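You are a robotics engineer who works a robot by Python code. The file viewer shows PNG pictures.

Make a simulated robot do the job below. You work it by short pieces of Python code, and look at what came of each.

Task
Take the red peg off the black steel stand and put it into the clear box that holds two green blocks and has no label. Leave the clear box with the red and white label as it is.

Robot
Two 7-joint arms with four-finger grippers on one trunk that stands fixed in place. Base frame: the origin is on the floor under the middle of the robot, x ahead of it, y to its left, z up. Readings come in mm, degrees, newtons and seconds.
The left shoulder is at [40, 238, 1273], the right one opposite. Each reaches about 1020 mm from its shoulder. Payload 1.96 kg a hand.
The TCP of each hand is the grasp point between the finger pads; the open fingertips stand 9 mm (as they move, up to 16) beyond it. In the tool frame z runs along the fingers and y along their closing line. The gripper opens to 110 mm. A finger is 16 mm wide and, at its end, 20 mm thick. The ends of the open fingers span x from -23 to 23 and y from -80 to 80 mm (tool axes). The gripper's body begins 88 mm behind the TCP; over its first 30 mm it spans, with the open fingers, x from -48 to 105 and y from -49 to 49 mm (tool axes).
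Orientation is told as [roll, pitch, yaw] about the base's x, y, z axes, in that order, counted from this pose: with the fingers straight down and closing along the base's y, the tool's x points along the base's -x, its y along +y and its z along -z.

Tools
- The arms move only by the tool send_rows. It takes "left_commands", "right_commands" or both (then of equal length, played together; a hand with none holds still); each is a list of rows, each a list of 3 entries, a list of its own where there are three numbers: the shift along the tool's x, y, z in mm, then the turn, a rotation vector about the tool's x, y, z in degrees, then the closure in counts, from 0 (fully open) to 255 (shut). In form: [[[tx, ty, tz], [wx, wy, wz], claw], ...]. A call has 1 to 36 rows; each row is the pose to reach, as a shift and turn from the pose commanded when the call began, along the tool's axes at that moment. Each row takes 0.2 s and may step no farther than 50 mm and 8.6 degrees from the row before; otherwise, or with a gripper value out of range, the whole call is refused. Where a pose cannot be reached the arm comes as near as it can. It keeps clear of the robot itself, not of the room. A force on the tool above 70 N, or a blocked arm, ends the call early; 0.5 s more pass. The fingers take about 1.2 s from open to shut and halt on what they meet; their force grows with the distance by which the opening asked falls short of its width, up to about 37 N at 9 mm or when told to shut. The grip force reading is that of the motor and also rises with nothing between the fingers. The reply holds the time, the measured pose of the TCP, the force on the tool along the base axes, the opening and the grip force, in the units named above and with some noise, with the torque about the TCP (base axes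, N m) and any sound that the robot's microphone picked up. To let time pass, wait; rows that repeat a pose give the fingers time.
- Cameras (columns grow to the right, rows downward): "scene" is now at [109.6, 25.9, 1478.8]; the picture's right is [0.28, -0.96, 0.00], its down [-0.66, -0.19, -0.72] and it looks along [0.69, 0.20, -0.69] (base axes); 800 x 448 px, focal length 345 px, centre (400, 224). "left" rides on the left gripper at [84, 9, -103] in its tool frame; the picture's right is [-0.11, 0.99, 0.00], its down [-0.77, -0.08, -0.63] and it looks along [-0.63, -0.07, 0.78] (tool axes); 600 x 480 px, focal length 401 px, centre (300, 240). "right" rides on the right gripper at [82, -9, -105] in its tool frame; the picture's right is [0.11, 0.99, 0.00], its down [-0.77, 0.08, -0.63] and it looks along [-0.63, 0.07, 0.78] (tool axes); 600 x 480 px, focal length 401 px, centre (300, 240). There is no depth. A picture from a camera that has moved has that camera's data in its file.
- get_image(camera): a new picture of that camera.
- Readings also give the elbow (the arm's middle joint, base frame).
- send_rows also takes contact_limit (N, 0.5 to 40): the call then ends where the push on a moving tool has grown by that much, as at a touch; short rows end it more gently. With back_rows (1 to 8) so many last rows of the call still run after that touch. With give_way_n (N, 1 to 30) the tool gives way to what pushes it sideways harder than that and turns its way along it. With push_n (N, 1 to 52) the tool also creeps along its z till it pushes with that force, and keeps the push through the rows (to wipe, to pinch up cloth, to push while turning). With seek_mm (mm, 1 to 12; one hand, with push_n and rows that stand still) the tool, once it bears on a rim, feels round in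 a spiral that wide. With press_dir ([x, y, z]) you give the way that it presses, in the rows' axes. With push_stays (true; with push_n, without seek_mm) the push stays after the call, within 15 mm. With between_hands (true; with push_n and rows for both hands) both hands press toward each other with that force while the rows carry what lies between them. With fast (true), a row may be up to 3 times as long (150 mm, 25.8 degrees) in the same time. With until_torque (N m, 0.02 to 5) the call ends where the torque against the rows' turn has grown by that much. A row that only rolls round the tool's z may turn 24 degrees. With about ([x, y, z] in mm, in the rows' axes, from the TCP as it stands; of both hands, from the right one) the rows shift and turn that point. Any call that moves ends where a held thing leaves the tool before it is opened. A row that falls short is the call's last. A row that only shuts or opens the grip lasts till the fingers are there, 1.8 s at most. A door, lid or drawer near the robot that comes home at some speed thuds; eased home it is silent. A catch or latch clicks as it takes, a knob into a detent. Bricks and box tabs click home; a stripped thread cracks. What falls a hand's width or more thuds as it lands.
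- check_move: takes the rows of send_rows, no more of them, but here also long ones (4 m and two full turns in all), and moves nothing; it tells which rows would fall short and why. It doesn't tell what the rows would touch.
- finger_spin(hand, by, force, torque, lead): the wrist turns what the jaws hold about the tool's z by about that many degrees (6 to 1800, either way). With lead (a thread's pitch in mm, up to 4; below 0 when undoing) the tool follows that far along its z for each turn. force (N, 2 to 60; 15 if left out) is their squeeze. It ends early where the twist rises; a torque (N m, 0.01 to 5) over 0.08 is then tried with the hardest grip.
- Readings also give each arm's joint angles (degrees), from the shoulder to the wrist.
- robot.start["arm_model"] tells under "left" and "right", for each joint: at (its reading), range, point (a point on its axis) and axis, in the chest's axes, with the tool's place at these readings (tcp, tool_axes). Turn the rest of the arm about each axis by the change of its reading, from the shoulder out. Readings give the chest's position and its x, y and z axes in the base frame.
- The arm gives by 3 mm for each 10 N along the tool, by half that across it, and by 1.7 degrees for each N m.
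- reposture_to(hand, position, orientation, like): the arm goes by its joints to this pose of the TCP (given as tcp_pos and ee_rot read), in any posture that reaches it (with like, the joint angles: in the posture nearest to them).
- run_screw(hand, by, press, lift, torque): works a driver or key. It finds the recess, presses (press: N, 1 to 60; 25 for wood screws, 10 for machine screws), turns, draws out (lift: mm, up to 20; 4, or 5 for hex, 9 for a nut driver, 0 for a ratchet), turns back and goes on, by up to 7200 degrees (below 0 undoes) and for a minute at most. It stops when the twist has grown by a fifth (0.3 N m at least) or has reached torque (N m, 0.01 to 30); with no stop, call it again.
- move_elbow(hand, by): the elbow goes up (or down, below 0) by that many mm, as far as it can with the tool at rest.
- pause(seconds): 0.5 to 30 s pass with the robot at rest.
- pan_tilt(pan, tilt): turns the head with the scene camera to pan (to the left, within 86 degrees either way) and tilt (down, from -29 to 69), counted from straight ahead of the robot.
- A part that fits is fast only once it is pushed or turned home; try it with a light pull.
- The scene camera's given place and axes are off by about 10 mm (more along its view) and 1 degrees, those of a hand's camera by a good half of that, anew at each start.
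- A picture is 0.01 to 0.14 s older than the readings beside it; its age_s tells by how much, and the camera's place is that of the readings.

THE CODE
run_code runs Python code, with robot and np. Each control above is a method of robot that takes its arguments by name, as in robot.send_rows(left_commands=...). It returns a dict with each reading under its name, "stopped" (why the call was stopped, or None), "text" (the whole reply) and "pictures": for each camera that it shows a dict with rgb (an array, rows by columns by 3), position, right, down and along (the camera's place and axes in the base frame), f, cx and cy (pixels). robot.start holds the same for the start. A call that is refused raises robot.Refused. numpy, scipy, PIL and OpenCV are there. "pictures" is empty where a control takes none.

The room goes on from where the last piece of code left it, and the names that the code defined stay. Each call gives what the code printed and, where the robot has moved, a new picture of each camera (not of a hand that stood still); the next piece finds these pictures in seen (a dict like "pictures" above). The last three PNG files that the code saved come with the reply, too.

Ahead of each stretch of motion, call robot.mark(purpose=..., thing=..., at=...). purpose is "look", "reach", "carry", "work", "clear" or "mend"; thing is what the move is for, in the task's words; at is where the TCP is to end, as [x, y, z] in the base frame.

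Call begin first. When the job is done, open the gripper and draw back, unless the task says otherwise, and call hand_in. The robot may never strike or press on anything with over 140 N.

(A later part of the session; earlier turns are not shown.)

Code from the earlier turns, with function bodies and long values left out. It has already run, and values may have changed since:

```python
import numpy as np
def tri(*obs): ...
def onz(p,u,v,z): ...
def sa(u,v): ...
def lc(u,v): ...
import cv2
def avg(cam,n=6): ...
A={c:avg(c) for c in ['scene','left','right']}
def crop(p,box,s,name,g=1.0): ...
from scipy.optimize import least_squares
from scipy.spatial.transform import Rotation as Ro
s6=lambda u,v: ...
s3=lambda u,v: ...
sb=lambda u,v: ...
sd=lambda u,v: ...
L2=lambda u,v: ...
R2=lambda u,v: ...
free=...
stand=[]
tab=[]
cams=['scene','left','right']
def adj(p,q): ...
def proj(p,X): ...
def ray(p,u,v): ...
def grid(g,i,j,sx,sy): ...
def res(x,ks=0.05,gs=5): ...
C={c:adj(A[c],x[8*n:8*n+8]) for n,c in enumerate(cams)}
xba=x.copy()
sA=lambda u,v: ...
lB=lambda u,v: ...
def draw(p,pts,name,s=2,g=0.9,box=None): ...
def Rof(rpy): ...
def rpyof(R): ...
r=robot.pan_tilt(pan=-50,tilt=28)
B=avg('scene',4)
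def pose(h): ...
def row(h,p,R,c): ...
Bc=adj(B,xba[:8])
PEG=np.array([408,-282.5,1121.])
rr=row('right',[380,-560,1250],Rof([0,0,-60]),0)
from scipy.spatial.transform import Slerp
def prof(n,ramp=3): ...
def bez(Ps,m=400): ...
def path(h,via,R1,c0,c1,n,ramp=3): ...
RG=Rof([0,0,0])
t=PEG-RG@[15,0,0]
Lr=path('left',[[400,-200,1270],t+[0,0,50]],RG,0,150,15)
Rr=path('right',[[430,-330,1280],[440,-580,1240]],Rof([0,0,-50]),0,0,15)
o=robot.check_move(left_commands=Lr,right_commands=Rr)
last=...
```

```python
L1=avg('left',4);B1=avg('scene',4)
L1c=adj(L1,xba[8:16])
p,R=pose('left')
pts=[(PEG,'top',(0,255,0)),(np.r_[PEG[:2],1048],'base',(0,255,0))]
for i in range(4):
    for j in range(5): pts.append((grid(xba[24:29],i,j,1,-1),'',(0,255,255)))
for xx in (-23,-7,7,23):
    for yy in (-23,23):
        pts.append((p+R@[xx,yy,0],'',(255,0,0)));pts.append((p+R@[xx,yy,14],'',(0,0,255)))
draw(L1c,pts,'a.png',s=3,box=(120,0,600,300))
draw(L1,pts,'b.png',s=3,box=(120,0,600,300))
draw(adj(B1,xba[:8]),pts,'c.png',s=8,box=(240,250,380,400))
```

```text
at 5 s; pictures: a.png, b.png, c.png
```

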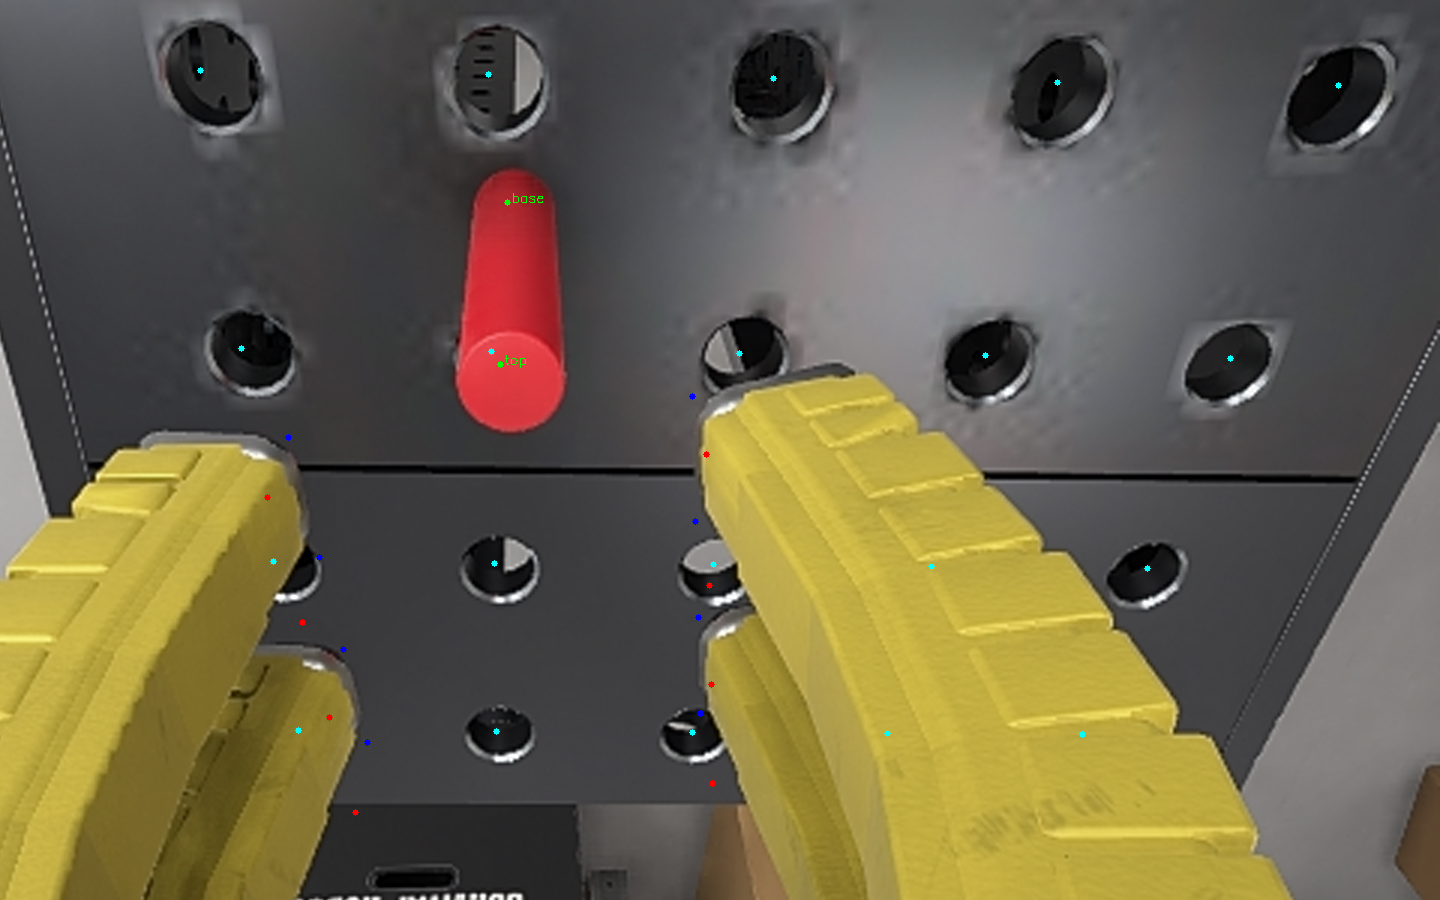

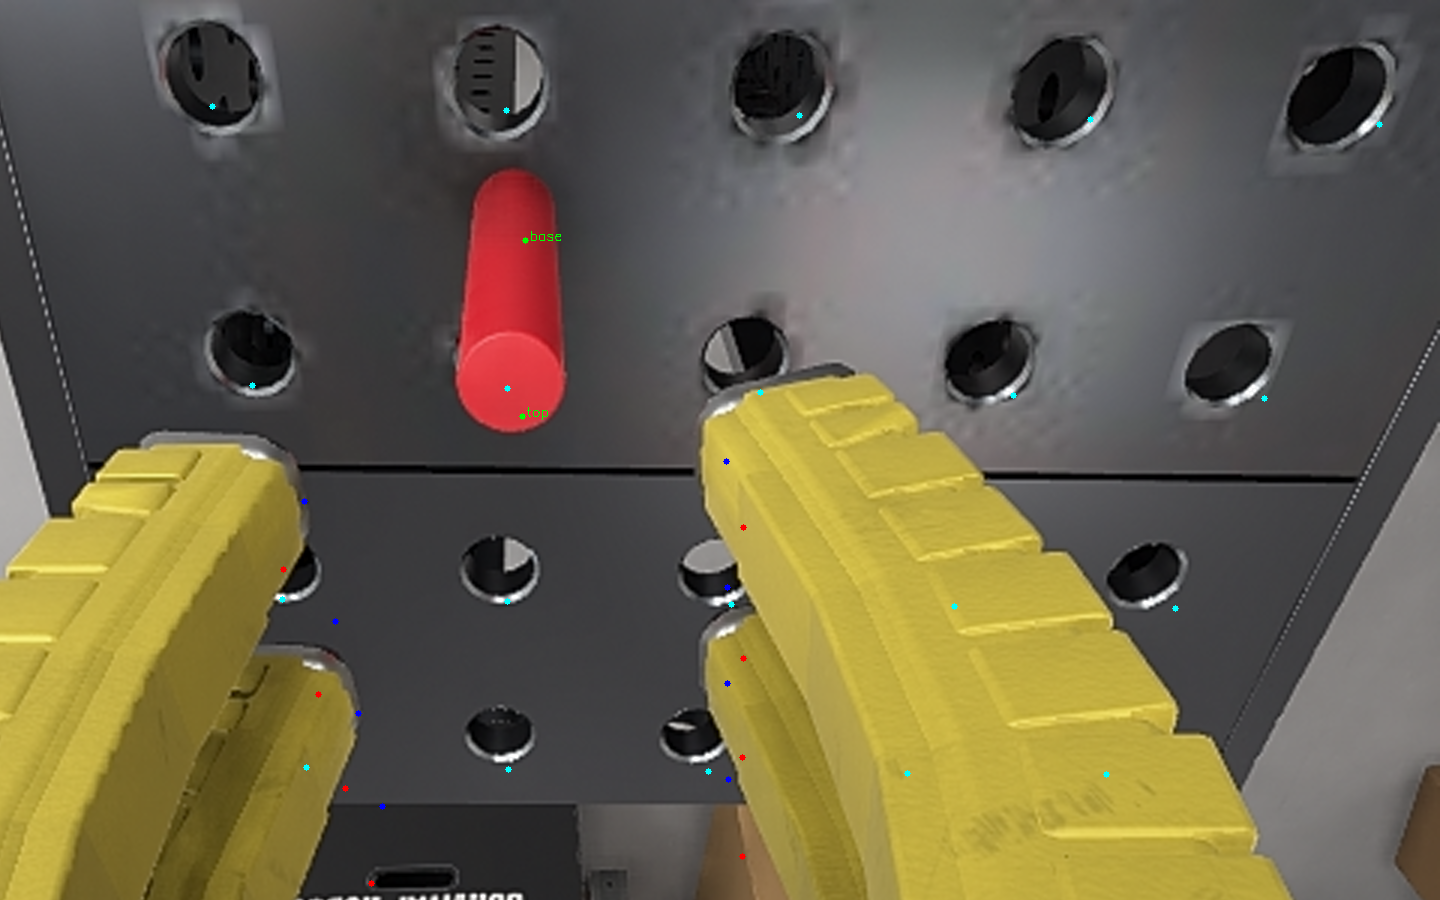

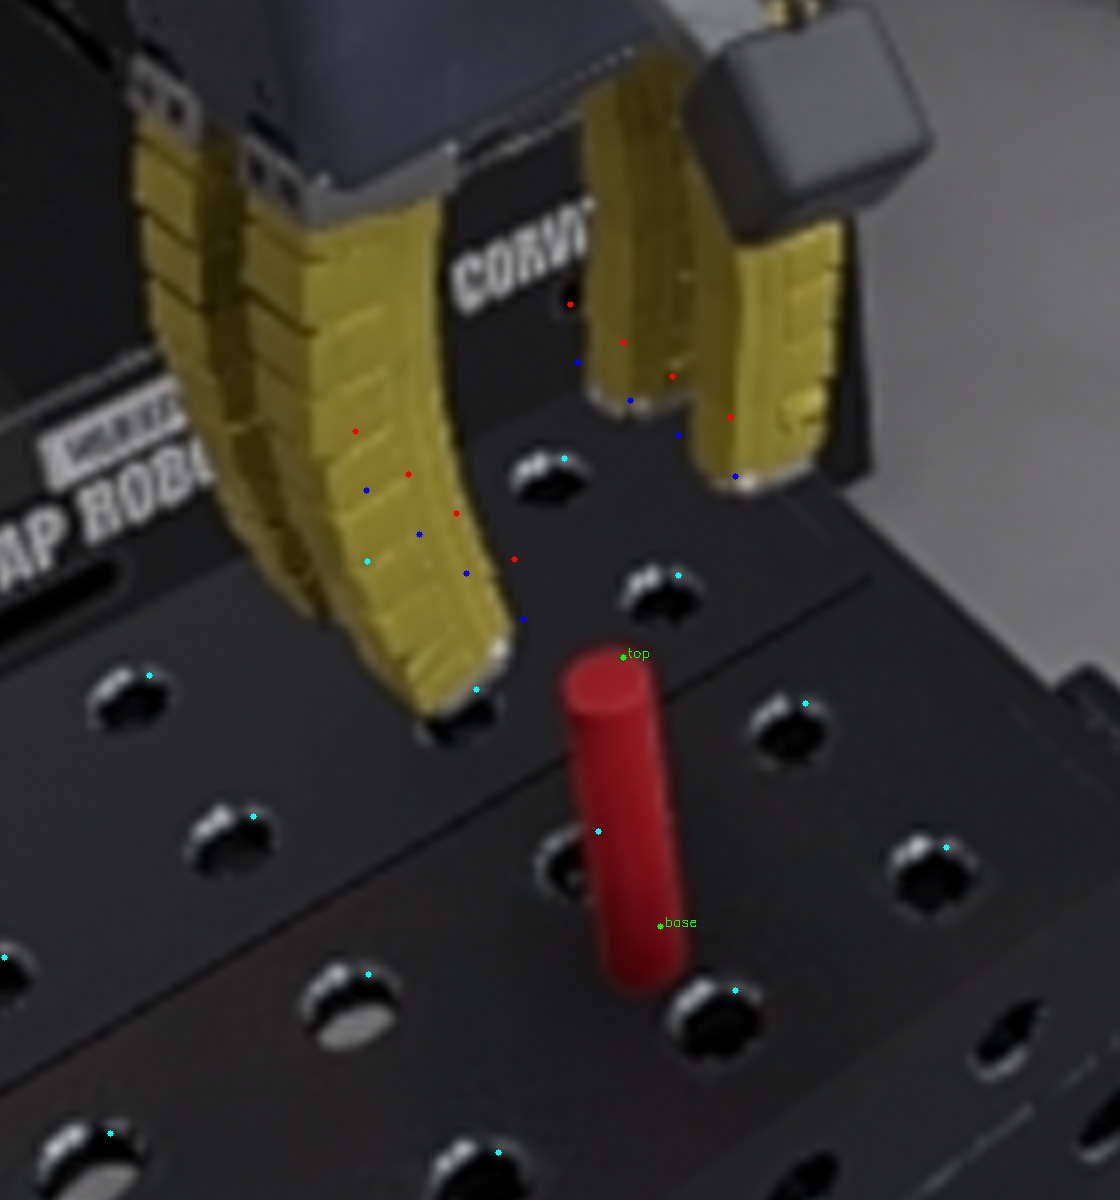

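```python
V={'scene':(A['scene'],0),'left':(A['left'],1),'right':(A['right'],2),'L1':(L1,1),'B1':(B1,0)}
l1=lambda u,v:('L1',120+u/3,v/3); b1=lambda u,v:('B1',240+u/8,250+v/8)
stand2=list(stand)
for (i,j),uv in {(0,4):(212,78),(0,3):(499,83),(0,2):(782,87),(0,1):(1062,91),(0,0):(1341,95),(1,4):(251,352),(1,1):(989,361),(1,0):(1231,364),(2,3):(500,569),(2,0):(1147,574),(3,3):(500,735)}.items(): stand2.append((i,j,l1(*uv)))
for (i,j),uv in {(0,4):(931,874),(0,3):(717,1019),(1,4):(790,728),(1,2):(350,1004),(2,4):(662,597),(2,2):(231,840),(3,4):(549,478),(3,2):(129,699)}.items(): stand2.append((i,j,b1(*uv)))
free['pegtop']=([('scene',730.1,328.0),('right',7.5,83.5),l1(511,382),b1(608,680)],None)
names=list(free)
def res2(x,gs=0.5):
    C={c:adj(p,x[8*n:8*n+8]) for c,(p,n) in V.items()}
    r=[]
    for n in range(3):
        s=1 if n==0 else .6
        r+=list(x[8*n:8*n+8]/np.array([6*s,6*s,10*s,.6*s,.6*s,.6*s,0.002,0.003]))
    g1=x[24:29];g2=x[29:34]
    r+=[(g1[4]-50)/gs,(g2[4]-50)/gs]
    for i,j,(c,u,v) in stand2: r+=list((proj(C[c],grid(g1,i,j,1,-1))-[u,v])/.7)
    for i,j,(c,u,v) in tab: r+=list((proj(C[c],grid(g2,i,j,-1,1))-[u,v])/.7)
    for n,k in enumerate(names):
        X=x[34+3*n:37+3*n]
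        for c,u,v in free[k][0]: r+=list((proj(C[c],X)-[u,v])/.7)
        if free[k][1] is not None: r.append((X[2]-free[k][1])/3)
    return np.array(r)
np.set_printoptions(precision=2,suppress=True)
for gs in (3,0.1):
    o=least_squares(res2,np.r_[xba,PEG],args=(gs,),x_scale='jac');x=o.x
    print('cost',o.cost*2,len(o.fun)-len(x));print(x[:24].reshape(3,8));print(x[24:34].reshape(2,5));print('peg',x[-3:])
x2=x.copy();L1c=adj(L1,x2[8:16])
print('dia',np.linalg.norm(onz(L1c,120+456/3,382/3,x[-1])-onz(L1c,120+566/3,382/3,x[-1])))
print('base near edge',onz(L1c,120+514/3,169/3,x[26]))
for zt in (10,14):
  for uv in [(302,497),(698,462),(355,715),(700,665)]:
    print(zt,R.T@(onz(L1c,120+uv[0]/3,uv[1]/3,p[2]-zt)-p))
```

```text
cost 60.109919064326384 222
[[-2.92 -1.26  6.08 -1.15  0.19 -1.03  0.    0.  ]
 [ 2.25  7.75 -2.14 -0.5   0.18  0.26  0.   -0.  ]
 [-1.24 -5.74  8.04  0.05  0.11  0.05 -0.    0.  ]]
[[ 410.11 -132.33 1041.84   -7.06   50.35]
 [ 698.9   391.66  851.69   -4.44   49.28]]
peg [ 414.21 -281.92 1116.46]
cost 64.03945827763046 222
[[-2.97 -0.34  5.56 -1.11 -0.01 -1.17  0.    0.  ]
 [ 4.47  7.   -2.99 -0.54  0.32  0.18  0.   -0.  ]
 [-0.03 -6.29  8.12 -0.01  0.25 -0.04 -0.    0.  ]]
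[[ 408.8  -130.45 1043.47   -6.91   50.04]
 [ 704.31  398.96  843.66   -4.24   49.97]]
peg [ 413.12 -279.18 1117.71]
dia 15.437833071142014
base near edge [ 405.21 -278.26 1043.47]
10 [ 16.73 -19.27   9.88]
10 [16.29 25.09  9.96]
10 [-15.15 -19.71  10.05]
10 [-11.93  24.81  10.11]
14 [ 14.61 -20.35  13.89]
14 [14.16 25.48 13.97]
14 [-18.33 -20.8   14.06]
14 [-15.01  25.2   14.12]
at 5 s; pictures: none, as the robot has not moved
```

```python
np.set_printoptions(precision=1,suppress=True)
G=np.array([428.4,-281.8,1106.])
robot.mark(purpose="reach",thing="red peg",at=G.tolist())
last=robot.send_rows(left_commands=path('left',[G+[0,0,35],G],RG,150,175,5,ramp=2));print(last['text'])
L2_=avg('left',3);B2=avg('scene',3)
p,R=pose('left');PEG=x2[-3:]
pts=[(PEG,'top',(0,255,0)),(np.r_[PEG[:2],1043.5],'base',(0,255,0)),(np.r_[PEG[:2],p[2]-12],'tips',(0,255,255))]
draw(adj(L2_,x2[8:16]),pts,'a.png',s=4,box=(170,0,420,300))
draw(adj(B2,x2[:8]),pts,'b.png',s=8,box=(250,280,380,400))
```

```text
t: 6.8
left_tcp_pos: [428.2, -281.0, 1108.0]
left_ee_rot: [0.0, 0.0, 0.0]
left_contact_force: [-0.1, 0.1, -0.5]
left_wrist_torque: [0.01, -0.01, -0.01]
left_grip_width: 34.9
left_gripper_force: 3.5
left_joint angles: [98.8, -19.0, -89.5, 79.0, -116.0, 108.2, -116.8]
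left_elbow: [446.7, 62.1, 1336.0]
right_tcp_pos: [440.0, -580.2, 1242.3]
right_ee_rot: [0.2, -0.1, -50.0]
right_contact_force: [0.0, -0.2, -0.1]
right_wrist_torque: [0.0, 0.0, -0.03]
right_grip_width: 109.9
right_gripper_force: 0.1
right_joint angles: [134.7, 79.0, -112.0, 99.8, -133.8, 142.5, -164.4]
right_elbow: [128.3, -665.5, 1346.2]
left joints allow a turn about the tool's z of: [60.0, -310.0]
chest position: [0.4, 0.0, 1272.5]
chest axes: [[1.0, 0.0, 0.0], [0.0, 1.0, 0.0], [0.0, 0.0, 1.0]]
head pan, tilt: [-50.1, 28.0]
at 7 s; pictures: scene, left, a.png, b.png
```

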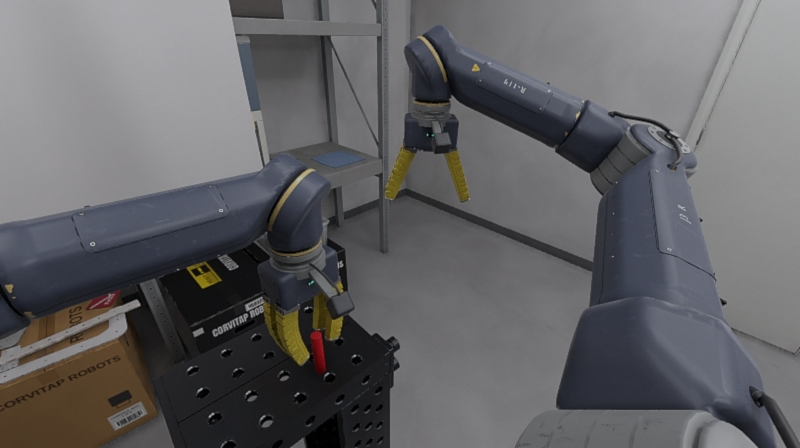

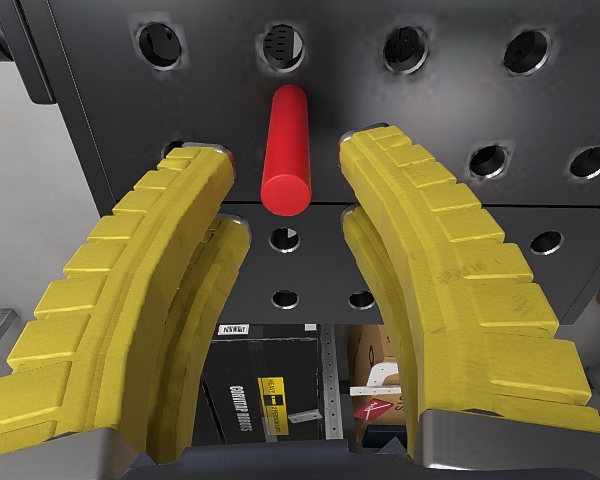

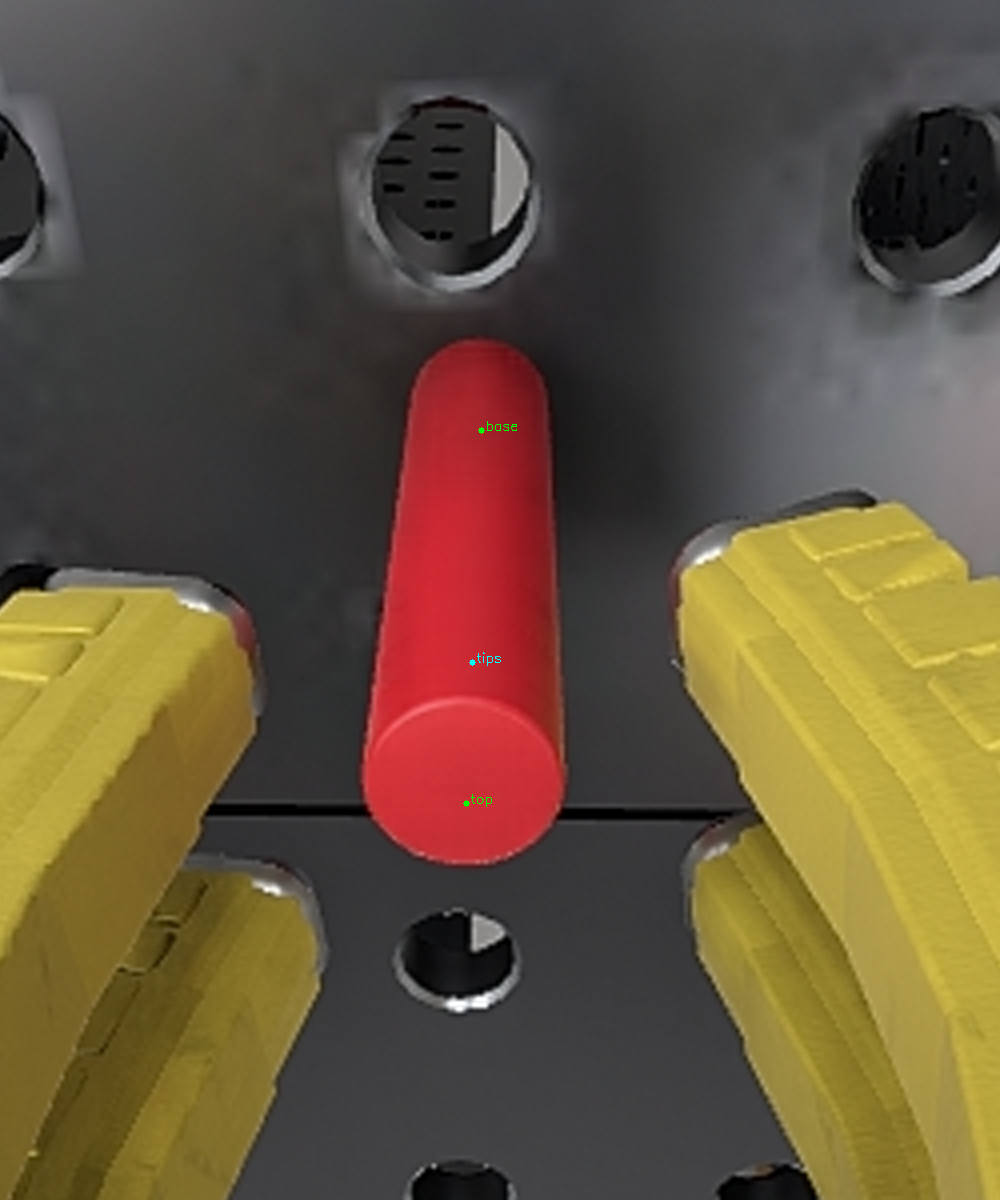

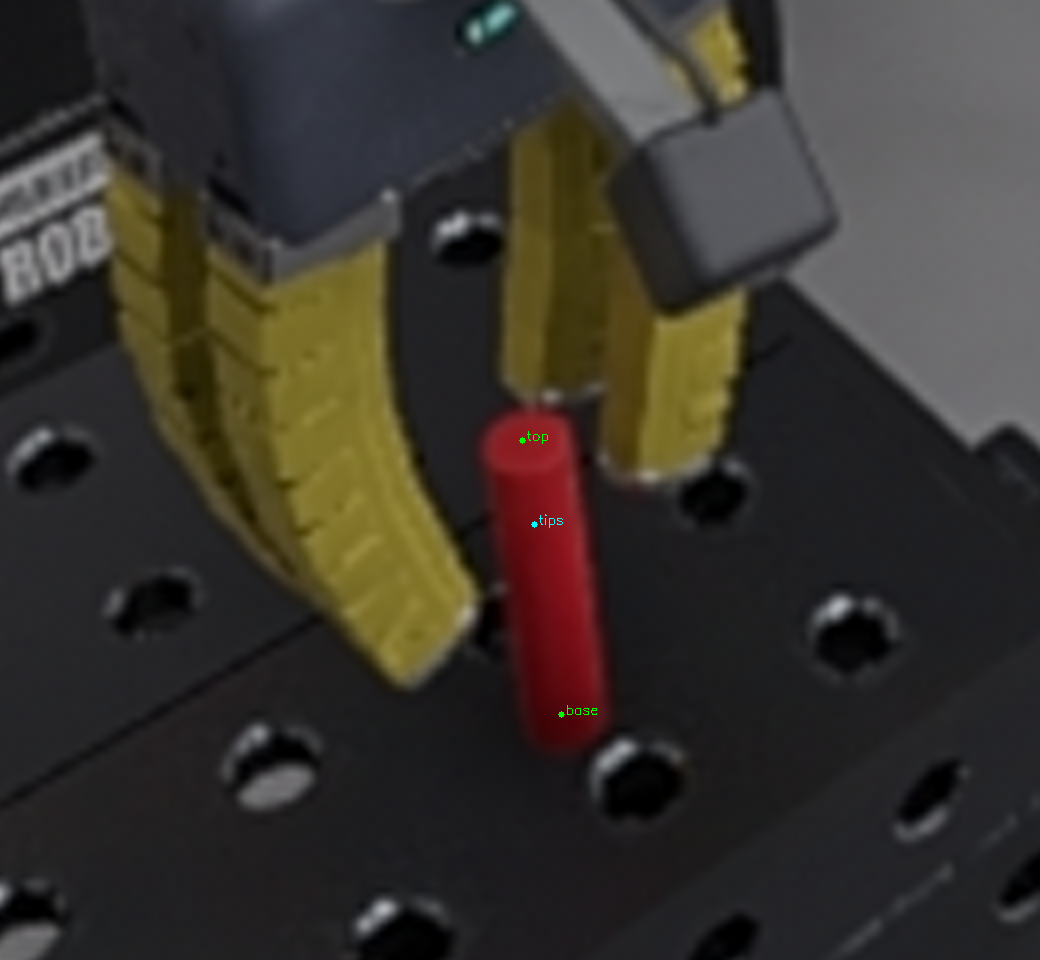

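```python
last=robot.send_rows(left_commands=[[[0,0,0],[0,0,0],236]]);print(last['text'])
L3=avg('left',3);B3=avg('scene',3)
draw(adj(L3,x2[8:16]),pts,'a.png',s=4,box=(170,0,420,300))
draw(adj(B3,x2[:8]),pts,'b.png',s=8,box=(250,280,380,400))
```

```text
t: 7.6
left_tcp_pos: [427.1, -281.6, 1108.5]
left_ee_rot: [0.0, 0.0, 0.0]
left_contact_force: [0.5, 0.0, 0.4]
left_mean force: [-0.01, 0.08, 0.79]
left_wrist_torque: [0.0, 0.0, 0.02]
left_grip_width: 13.9
left_gripper_force: 17.2
left_joint angles: [98.9, -19.0, -89.5, 79.0, -115.9, 108.3, -116.8]
left_elbow: [446.7, 62.1, 1336.0]
right_tcp_pos: [440.0, -580.2, 1242.3]
right_ee_rot: [0.2, -0.1, -50.0]
right_contact_force: [-0.1, 0.8, 0.5]
right_mean force: [0.03, -0.15, 0.1]
right_wrist_torque: [0.01, 0.03, 0.0]
right_grip_width: 109.9
right_gripper_force: 0.1
right_joint angles: [134.8, 79.0, -112.0, 99.9, -133.8, 142.5, -164.4]
right_elbow: [128.3, -665.5, 1346.2]
left joints allow a turn about the tool's z of: [60.0, -310.0]
chest position: [0.4, 0.0, 1272.5]
chest axes: [[1.0, 0.0, 0.0], [0.0, 1.0, 0.0], [0.0, 0.0, 1.0]]
head pan, tilt: [-50.1, 28.0]
at 8 s; pictures: scene, left, a.png, b.png
```

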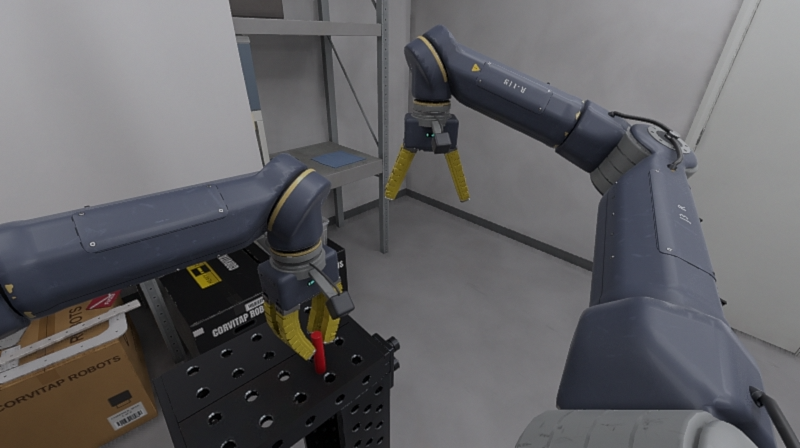

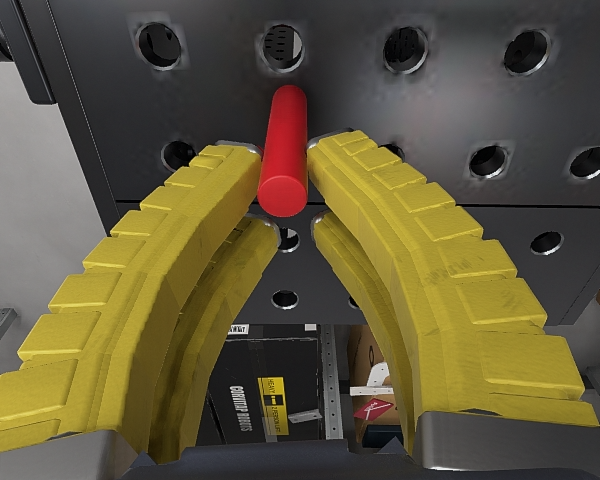

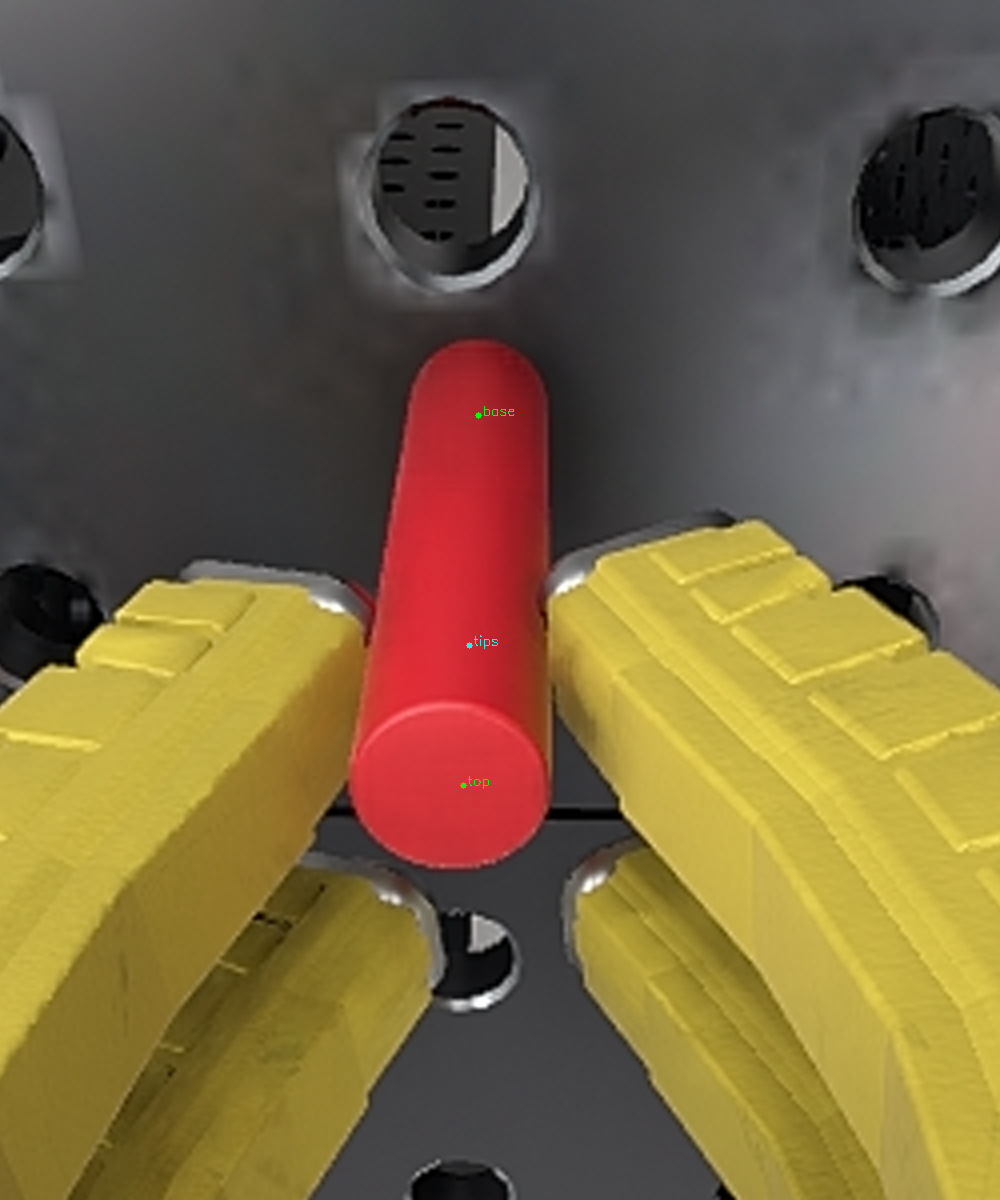

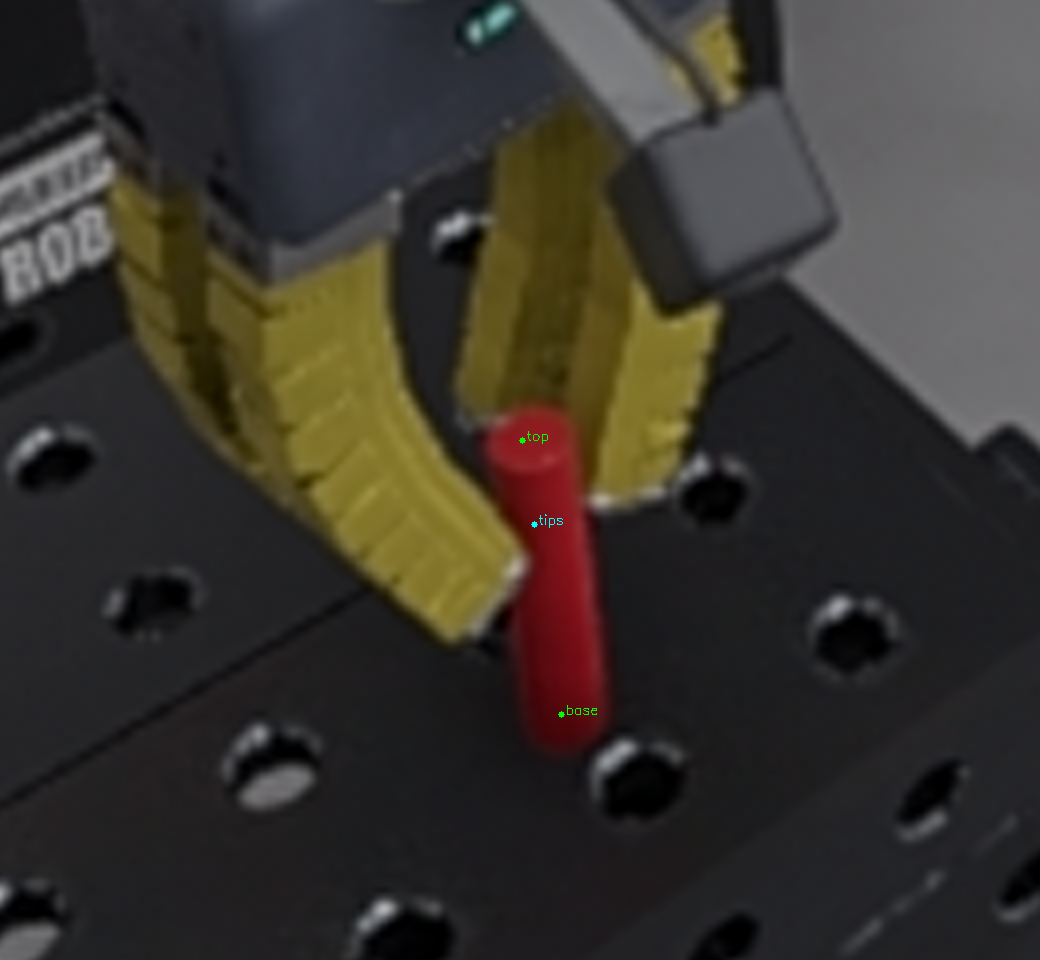

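```python
robot.mark(purpose="look",thing="clear box with two green blocks",at=pose('left')[0].tolist())
last=robot.pan_tilt(pan=28,tilt=26)
B4=avg('scene',4);crop(B4,(0,0,800,448),2,'a.png',0.8)
pG,RGm=pose('left')
L3c=adj(L3,x2[8:16])
camT=dict(position=RGm.T@(L3c['position']-pG),**{k:RGm.T@L3c[k] for k in ['right','down','along']})
def camat(p,R):
    c=dict(L3c);c['position']=np.array(p)+R@camT['position']
    for k in ['right','down','along']: c[k]=R@camT[k]
    return c
im=L3['rgb'];mask=(im[...,0]-im[...,2]>50);mask[430:]=True
mask=cv2.dilate(mask.astype(np.uint8),np.ones((5,5)))>0
def vis(c,X):
    u,v=proj(c,X);return 0<=u<600 and 0<=v<480 and not mask[int(v),int(u)]
bx=[[xx,yy,zz] for xx in np.linspace(560,690,5) for yy in np.linspace(430,600,6) for zz in (846,938)]
o_,d_=ray(C['scene'],270.3,190);cd=[o_+d_*t for t in range(730,940,20)]
for pp in ([530,120,1160],[555,200,1150],[575,270,1140]):
    print(pp,[(yaw,round(np.mean([vis(camat(pp,Rof([0,0,yaw])),X) for X in bx]),2).item(),round(np.mean([vis(camat(pp,Rof([0,0,yaw])),X) for X in cd]),2).item()) for yaw in range(0,130,10)])
```

```text
[530, 120, 1160] [(0, 0.05, 0.0), (10, 0.18, 0.0), (20, 0.45, 0.0), (30, 0.6, 0.73), (40, 0.32, 0.27), (50, 0.0, 0.0), (60, 0.1, 0.0), (70, 0.53, 0.55), (80, 0.9, 1.0), (90, 0.7, 1.0), (100, 0.28, 0.36), (110, 0.0, 0.0), (120, 0.15, 0.0)]
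[555, 200, 1150] [(0, 0.25, 0.0), (10, 0.45, 0.0), (20, 0.65, 0.55), (30, 0.65, 1.0), (40, 0.38, 0.27), (50, 0.02, 0.0), (60, 0.07, 0.0), (70, 0.47, 0.55), (80, 0.65, 0.91), (90, 0.65, 1.0), (100, 0.28, 0.45), (110, 0.02, 0.18), (120, 0.15, 0.0)]
[575, 270, 1140] [(0, 0.48, 0.0), (10, 0.72, 1.0), (20, 0.82, 1.0), (30, 0.67, 0.91), (40, 0.45, 0.36), (50, 0.17, 0.09), (60, 0.12, 0.0), (70, 0.28, 0.27), (80, 0.43, 0.64), (90, 0.42, 0.73), (100, 0.25, 0.45), (110, 0.08, 0.18), (120, 0.18, 0.0)]
at 10 s; pictures: scene, a.png
```

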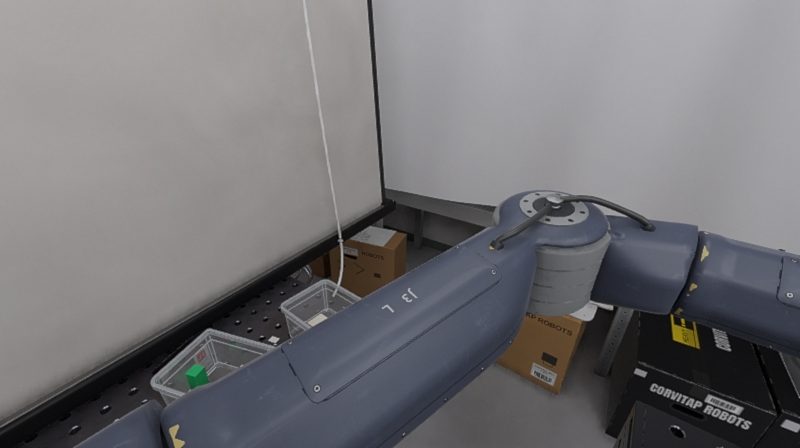

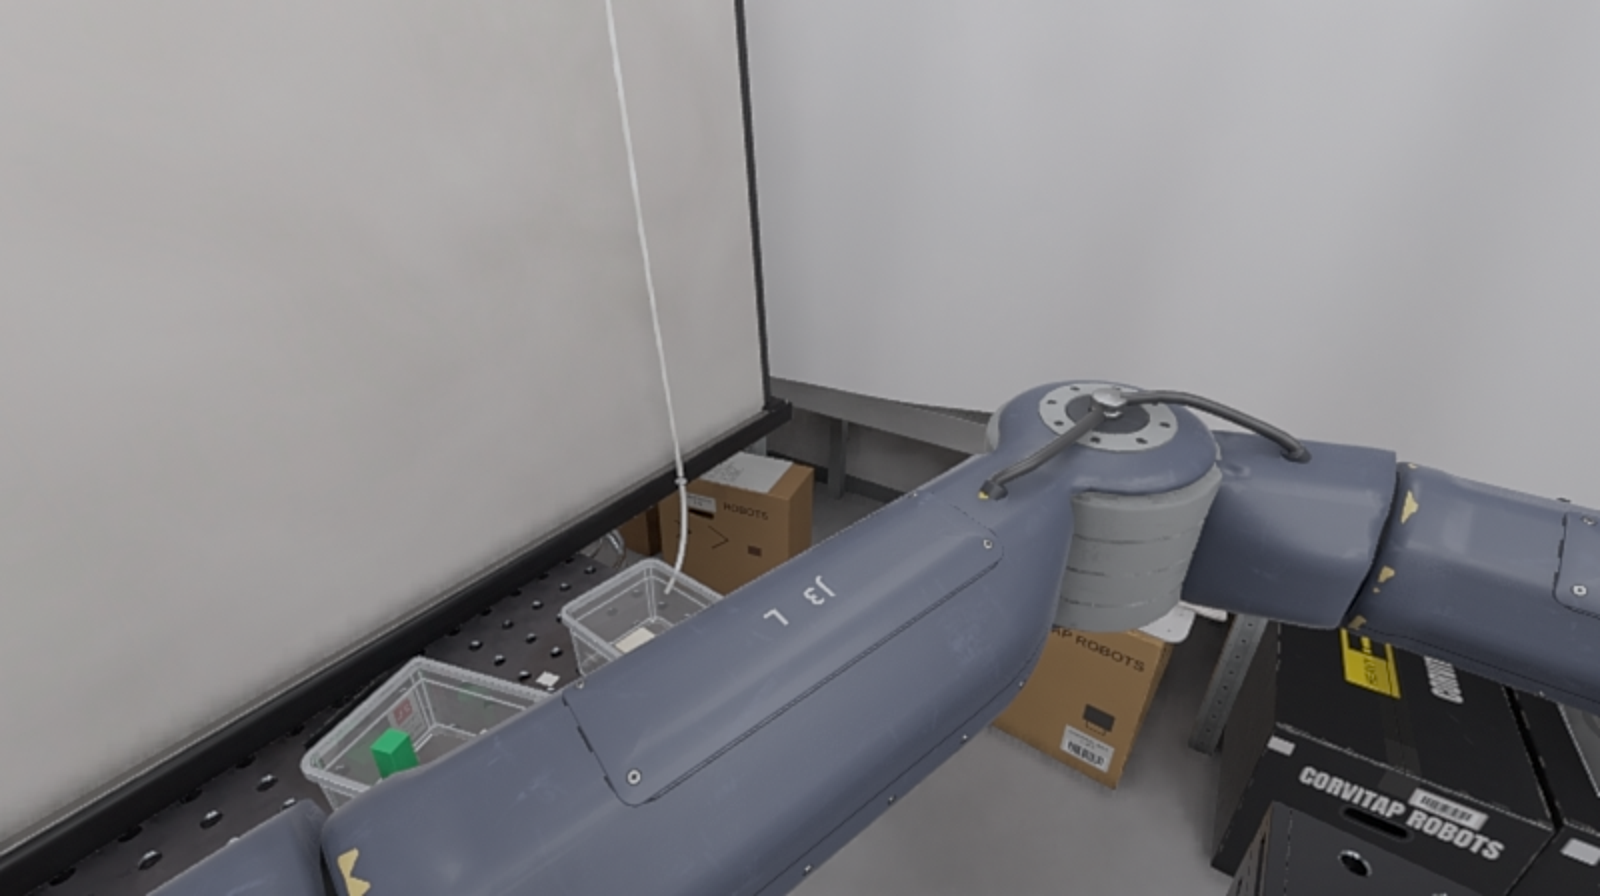

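```python
C={c:adj(A[c],x2[8*n:8*n+8]) for n,c in enumerate(cams)}
B4c=adj(B4,x2[:8])
print('tip',tri((C['scene'],270.3,190.3),(B4c,334,296)),'knot',tri((C['scene'],265,131.2),(B4c,340.5,240.8)))
W=[535,140,1160]
rows=path('left',[pG+[0,0,130],[450,-150,1200],W],Rof([0,0,80]),236,236,16)
o=robot.check_move(left_commands=rows);print(o['text'])
print(np.array([pG+RGm@np.array(r_[0]) for r_ in rows]))
if 'every row is in reach' in o['text']:
    robot.mark(purpose="carry",thing="red peg",at=W)
    last=robot.send_rows(left_commands=rows);print(last['text'])
    L5=avg('left',5);B5=avg('scene',5)
    crop(L5,(0,0,600,480),2.2,'a.png',0.9);crop(L5,(180,230,420,460),5,'b.png',0.9)
```

```text
tip (array([862. , 709.4, 722.6]), [0.3, 0.3]) knot (array([980.6, 760.2, 873.5]), [0.6, 0.6])
every row is in reach
[[ 427.  -281.4 1118.1]
 [ 427.5 -279.  1136.8]
 [ 429.4 -268.9 1163.1]
 [ 435.2 -240.7 1186.9]
 [ 443.2 -205.1 1196.3]
 [ 451.8 -168.3 1198.1]
 [ 460.8 -131.5 1196.5]
 [ 470.   -95.  1193. ]
 [ 479.5  -58.6 1188.5]
 [ 489.2  -22.4 1183.5]
 [ 499.1   13.8 1178.3]
 [ 509.1   49.9 1172.9]
 [ 519.4   86.  1167.7]
 [ 527.1  113.  1163.8]
 [ 532.4  131.  1161.2]
 [ 535.   140.  1160. ]]
t: 13.2
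left_tcp_pos: [538.2, 140.7, 1157.8]
left_ee_rot: [0.1, 0.2, 80.1]
left_contact_force: [0.0, -0.2, -0.1]
left_wrist_torque: [0.03, -0.01, 0.01]
left_grip_width: 13.9
left_gripper_force: 16.9
left_joint angles: [97.6, 34.3, -82.9, 108.1, -122.4, 122.3, -67.1]
left_elbow: [421.3, 458.6, 1327.7]
right_tcp_pos: [440.0, -580.3, 1242.2]
right_ee_rot: [0.2, -0.1, -50.0]
right_contact_force: [0.3, 0.1, 0.6]
right_wrist_torque: [-0.02, -0.02, -0.02]
right_grip_width: 109.9
right_gripper_force: 0.0
right_joint angles: [134.7, 79.0, -112.0, 99.8, -133.8, 142.5, -164.4]
right_elbow: [128.3, -665.5, 1346.2]
left joints allow a turn about the tool's z of: [110.0, -270.0]
chest position: [0.4, -0.1, 1272.5]
chest axes: [[1.0, 0.0, 0.0], [0.0, 1.0, 0.0001], [0.0, -0.0001, 1.0]]
head pan, tilt: [28.0, 26.0]
at 13 s; pictures: scene, left, a.png, b.png
```

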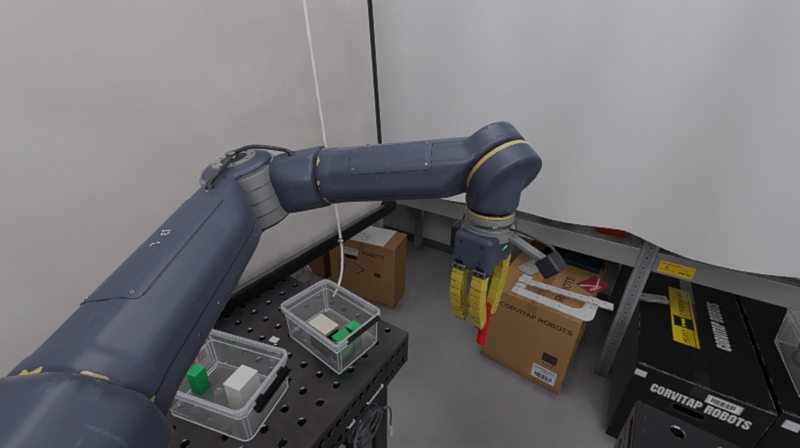

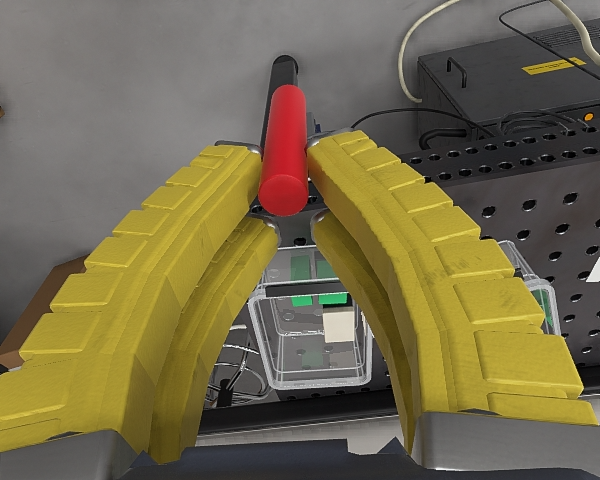

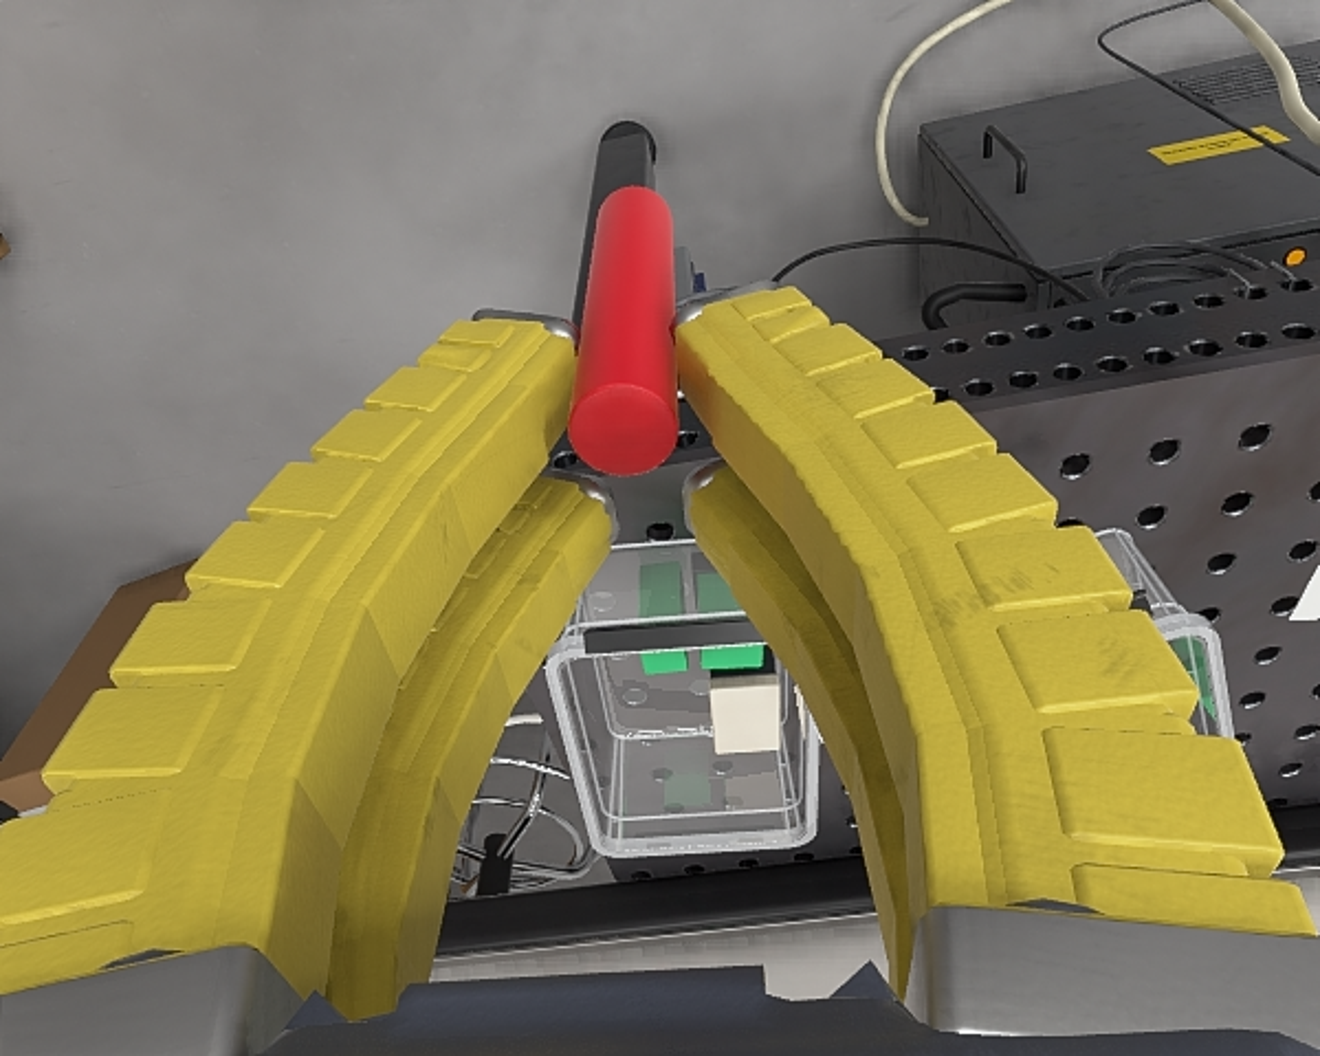

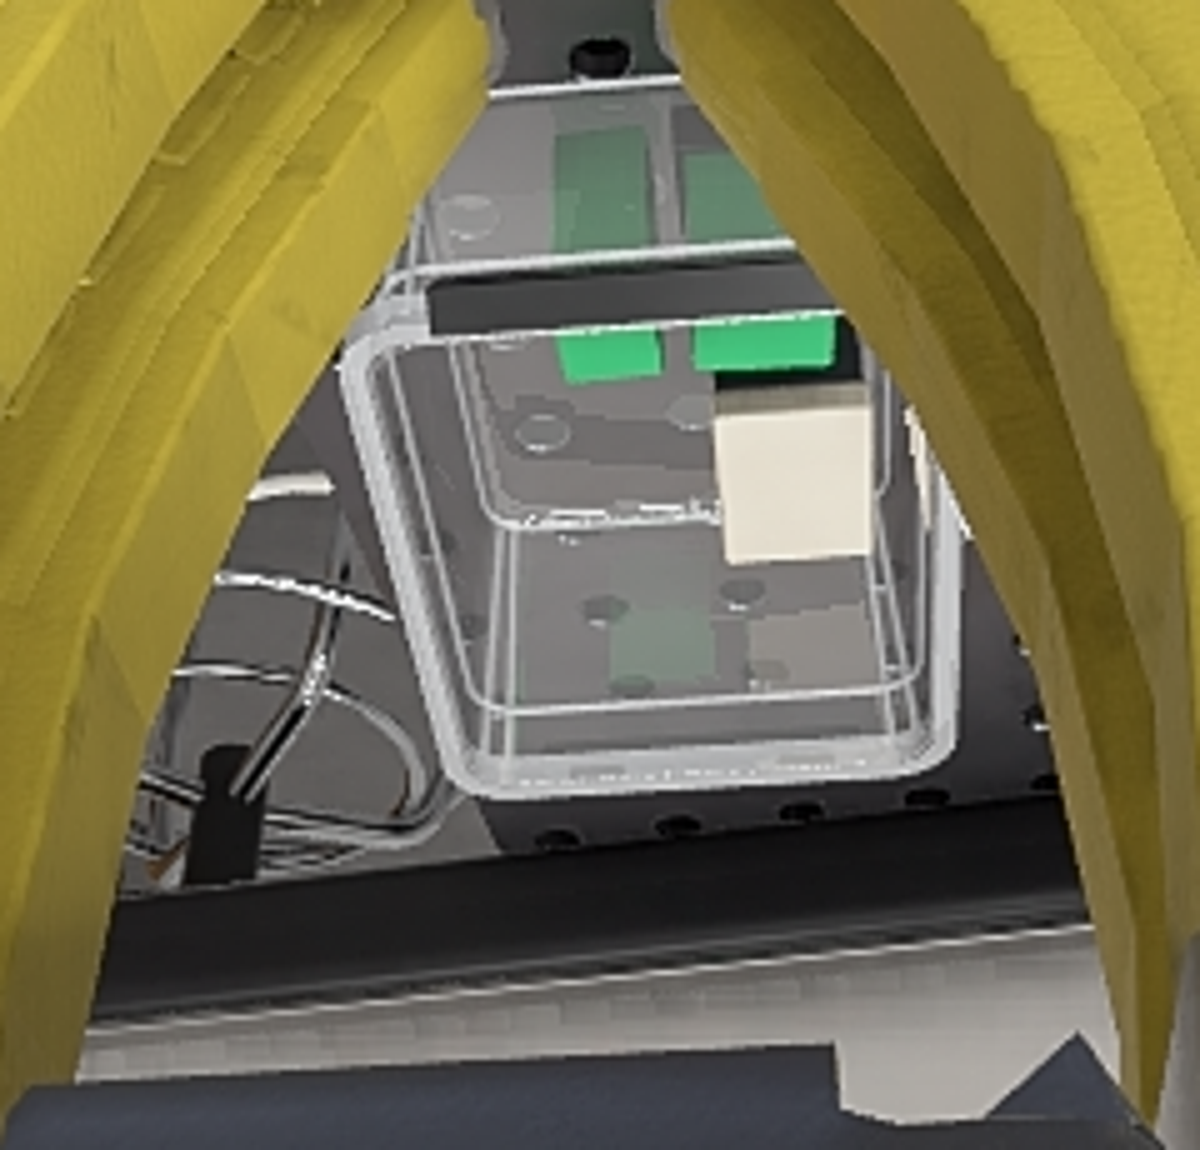

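```python
L5c=adj(L5,x2[8:16]);B5c=adj(B5,x2[:8])
l5=lambda u,v:(L5c,180+u/5,230+v/5)
sA=lambda u,v:(C['scene'],200+u/10,160+v/10)
lB=lambda u,v:(C['left'],380+u/9,150+v/9)
print('cord tip',tri(l5(330,484),sA(702,303)))
print('cream FR',tri(l5(718,416),sA(772,546),lB(617,628)))
print('cream FL',tri(l5(728,563),sA(565,460)))
print('cream NL',tri(l5(870,553),sA(438,565)))
print('cream NR',tri(l5(870,407),sA(650,655)))
print('g1',tri(l5(834,364),sA(712,652),lB(645,457)),tri(l5(697,371),sA(828,572),lB(535,610)))
print('g2',tri(l5(661,374),sA(855,545),lB(510,645)),tri(l5(567,382),sA(925,480),lB(450,750)))
print('rim FL',tri(l5(462,785),sA(560,122)),'NL',tri(l5(942,755),sA(110,437)),'FR',tri(l5(350,350),sA(1165,350),lB(155,965)))
print('floor FL',tri(l5(498,522),sA(650,425)),'NL',tri(l5(880,495),sA(295,735)))
a=np.radians(-9);bu=np.array([np.cos(a),np.sin(a),0]);bv=np.array([-np.sin(a),np.cos(a),0])
def bc(X): return np.array([X@bu,X@bv,X[2]])
for n,uv,z in [('far floor',(470,400),846),('far floor',(490,500),846),('left floor',(600,521),846),('right floor',(580,88),846),('far rim in',(375,400),938),('far rim in',(460,735),938),('left rim in',(700,765),938),('near rim in',(938,650),938),('cream FR',(718,416),905),('cream FL',(728,563),905),('cream NL',(870,553),905),('g2',(567,382),910),('g2',(661,374),910)]:
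    X=onz(*l5(*uv),z);print(n,X,bc(X))
```

```text
cord tip (array([778.5, 631.1, 793.1]), [12.0, 12.0])
cream FR (array([592.8, 468.3, 920.8]), [0.4, 1.3, 1.1])
cream FL (array([605. , 531.9, 919.4]), [1.0, 1.0])
cream NL (array([565.4, 540. , 918.4]), [1.1, 1.1])
cream NR (array([553. , 475.7, 920.3]), [1.2, 1.2])
g1 (array([560. , 463.7, 916.2]), [0.6, 0.8, 0.4]) (array([595. , 456.1, 914.5]), [0.8, 1.5, 0.9])
g2 (array([604.1, 454.4, 914.6]), [0.9, 0.9, 0.2]) (array([629. , 450.5, 914.9]), [0.6, 1.1, 0.5])
rim FL (array([704.1, 593.3, 936.3]), [1.4, 1.4]) NL (array([561. , 616.7, 939.3]), [0.1, 0.1]) FR (array([669.5, 401.8, 935.9]), [0.3, 1.2, 1.1])
floor FL (array([694.2, 589. , 842.3]), [2.2, 2.2]) NL (array([566.6, 611.5, 840.5]), [3.8, 3.8])
far floor [683.7 525.9 846. ] [593.  626.4 846. ]
far floor [693.1 575.7 846. ] [594.5 677.  846. ]
left floor [661.  596.9 846. ] [559.5 693.  846. ]
right floor [613.7 410.7 846. ] [541.9 501.7 846. ]
far rim in [669.2 418.9 938. ] [595.4 518.5 938. ]
far rim in [696.3 566.9 938. ] [599.  668.9 938. ]
left rim in [632.2 603.1 938. ] [530.  694.5 938. ]
near rim in [553.  564.7 938. ] [457.9 644.2 938. ]
cream FR [596.4 487.3 905. ] [512.8 574.6 905. ]
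cream FL [609.4 552.7 905. ] [515.4 641.2 905. ]
cream NL [567.9 560.  905. ] [473.3 641.9 905. ]
g2 [630.7 456.6 910. ] [551.5 549.6 910. ]
g2 [605.8 460.6 910. ] [526.2 549.7 910. ]
at 13 s; pictures: none, as the robot has not moved
```

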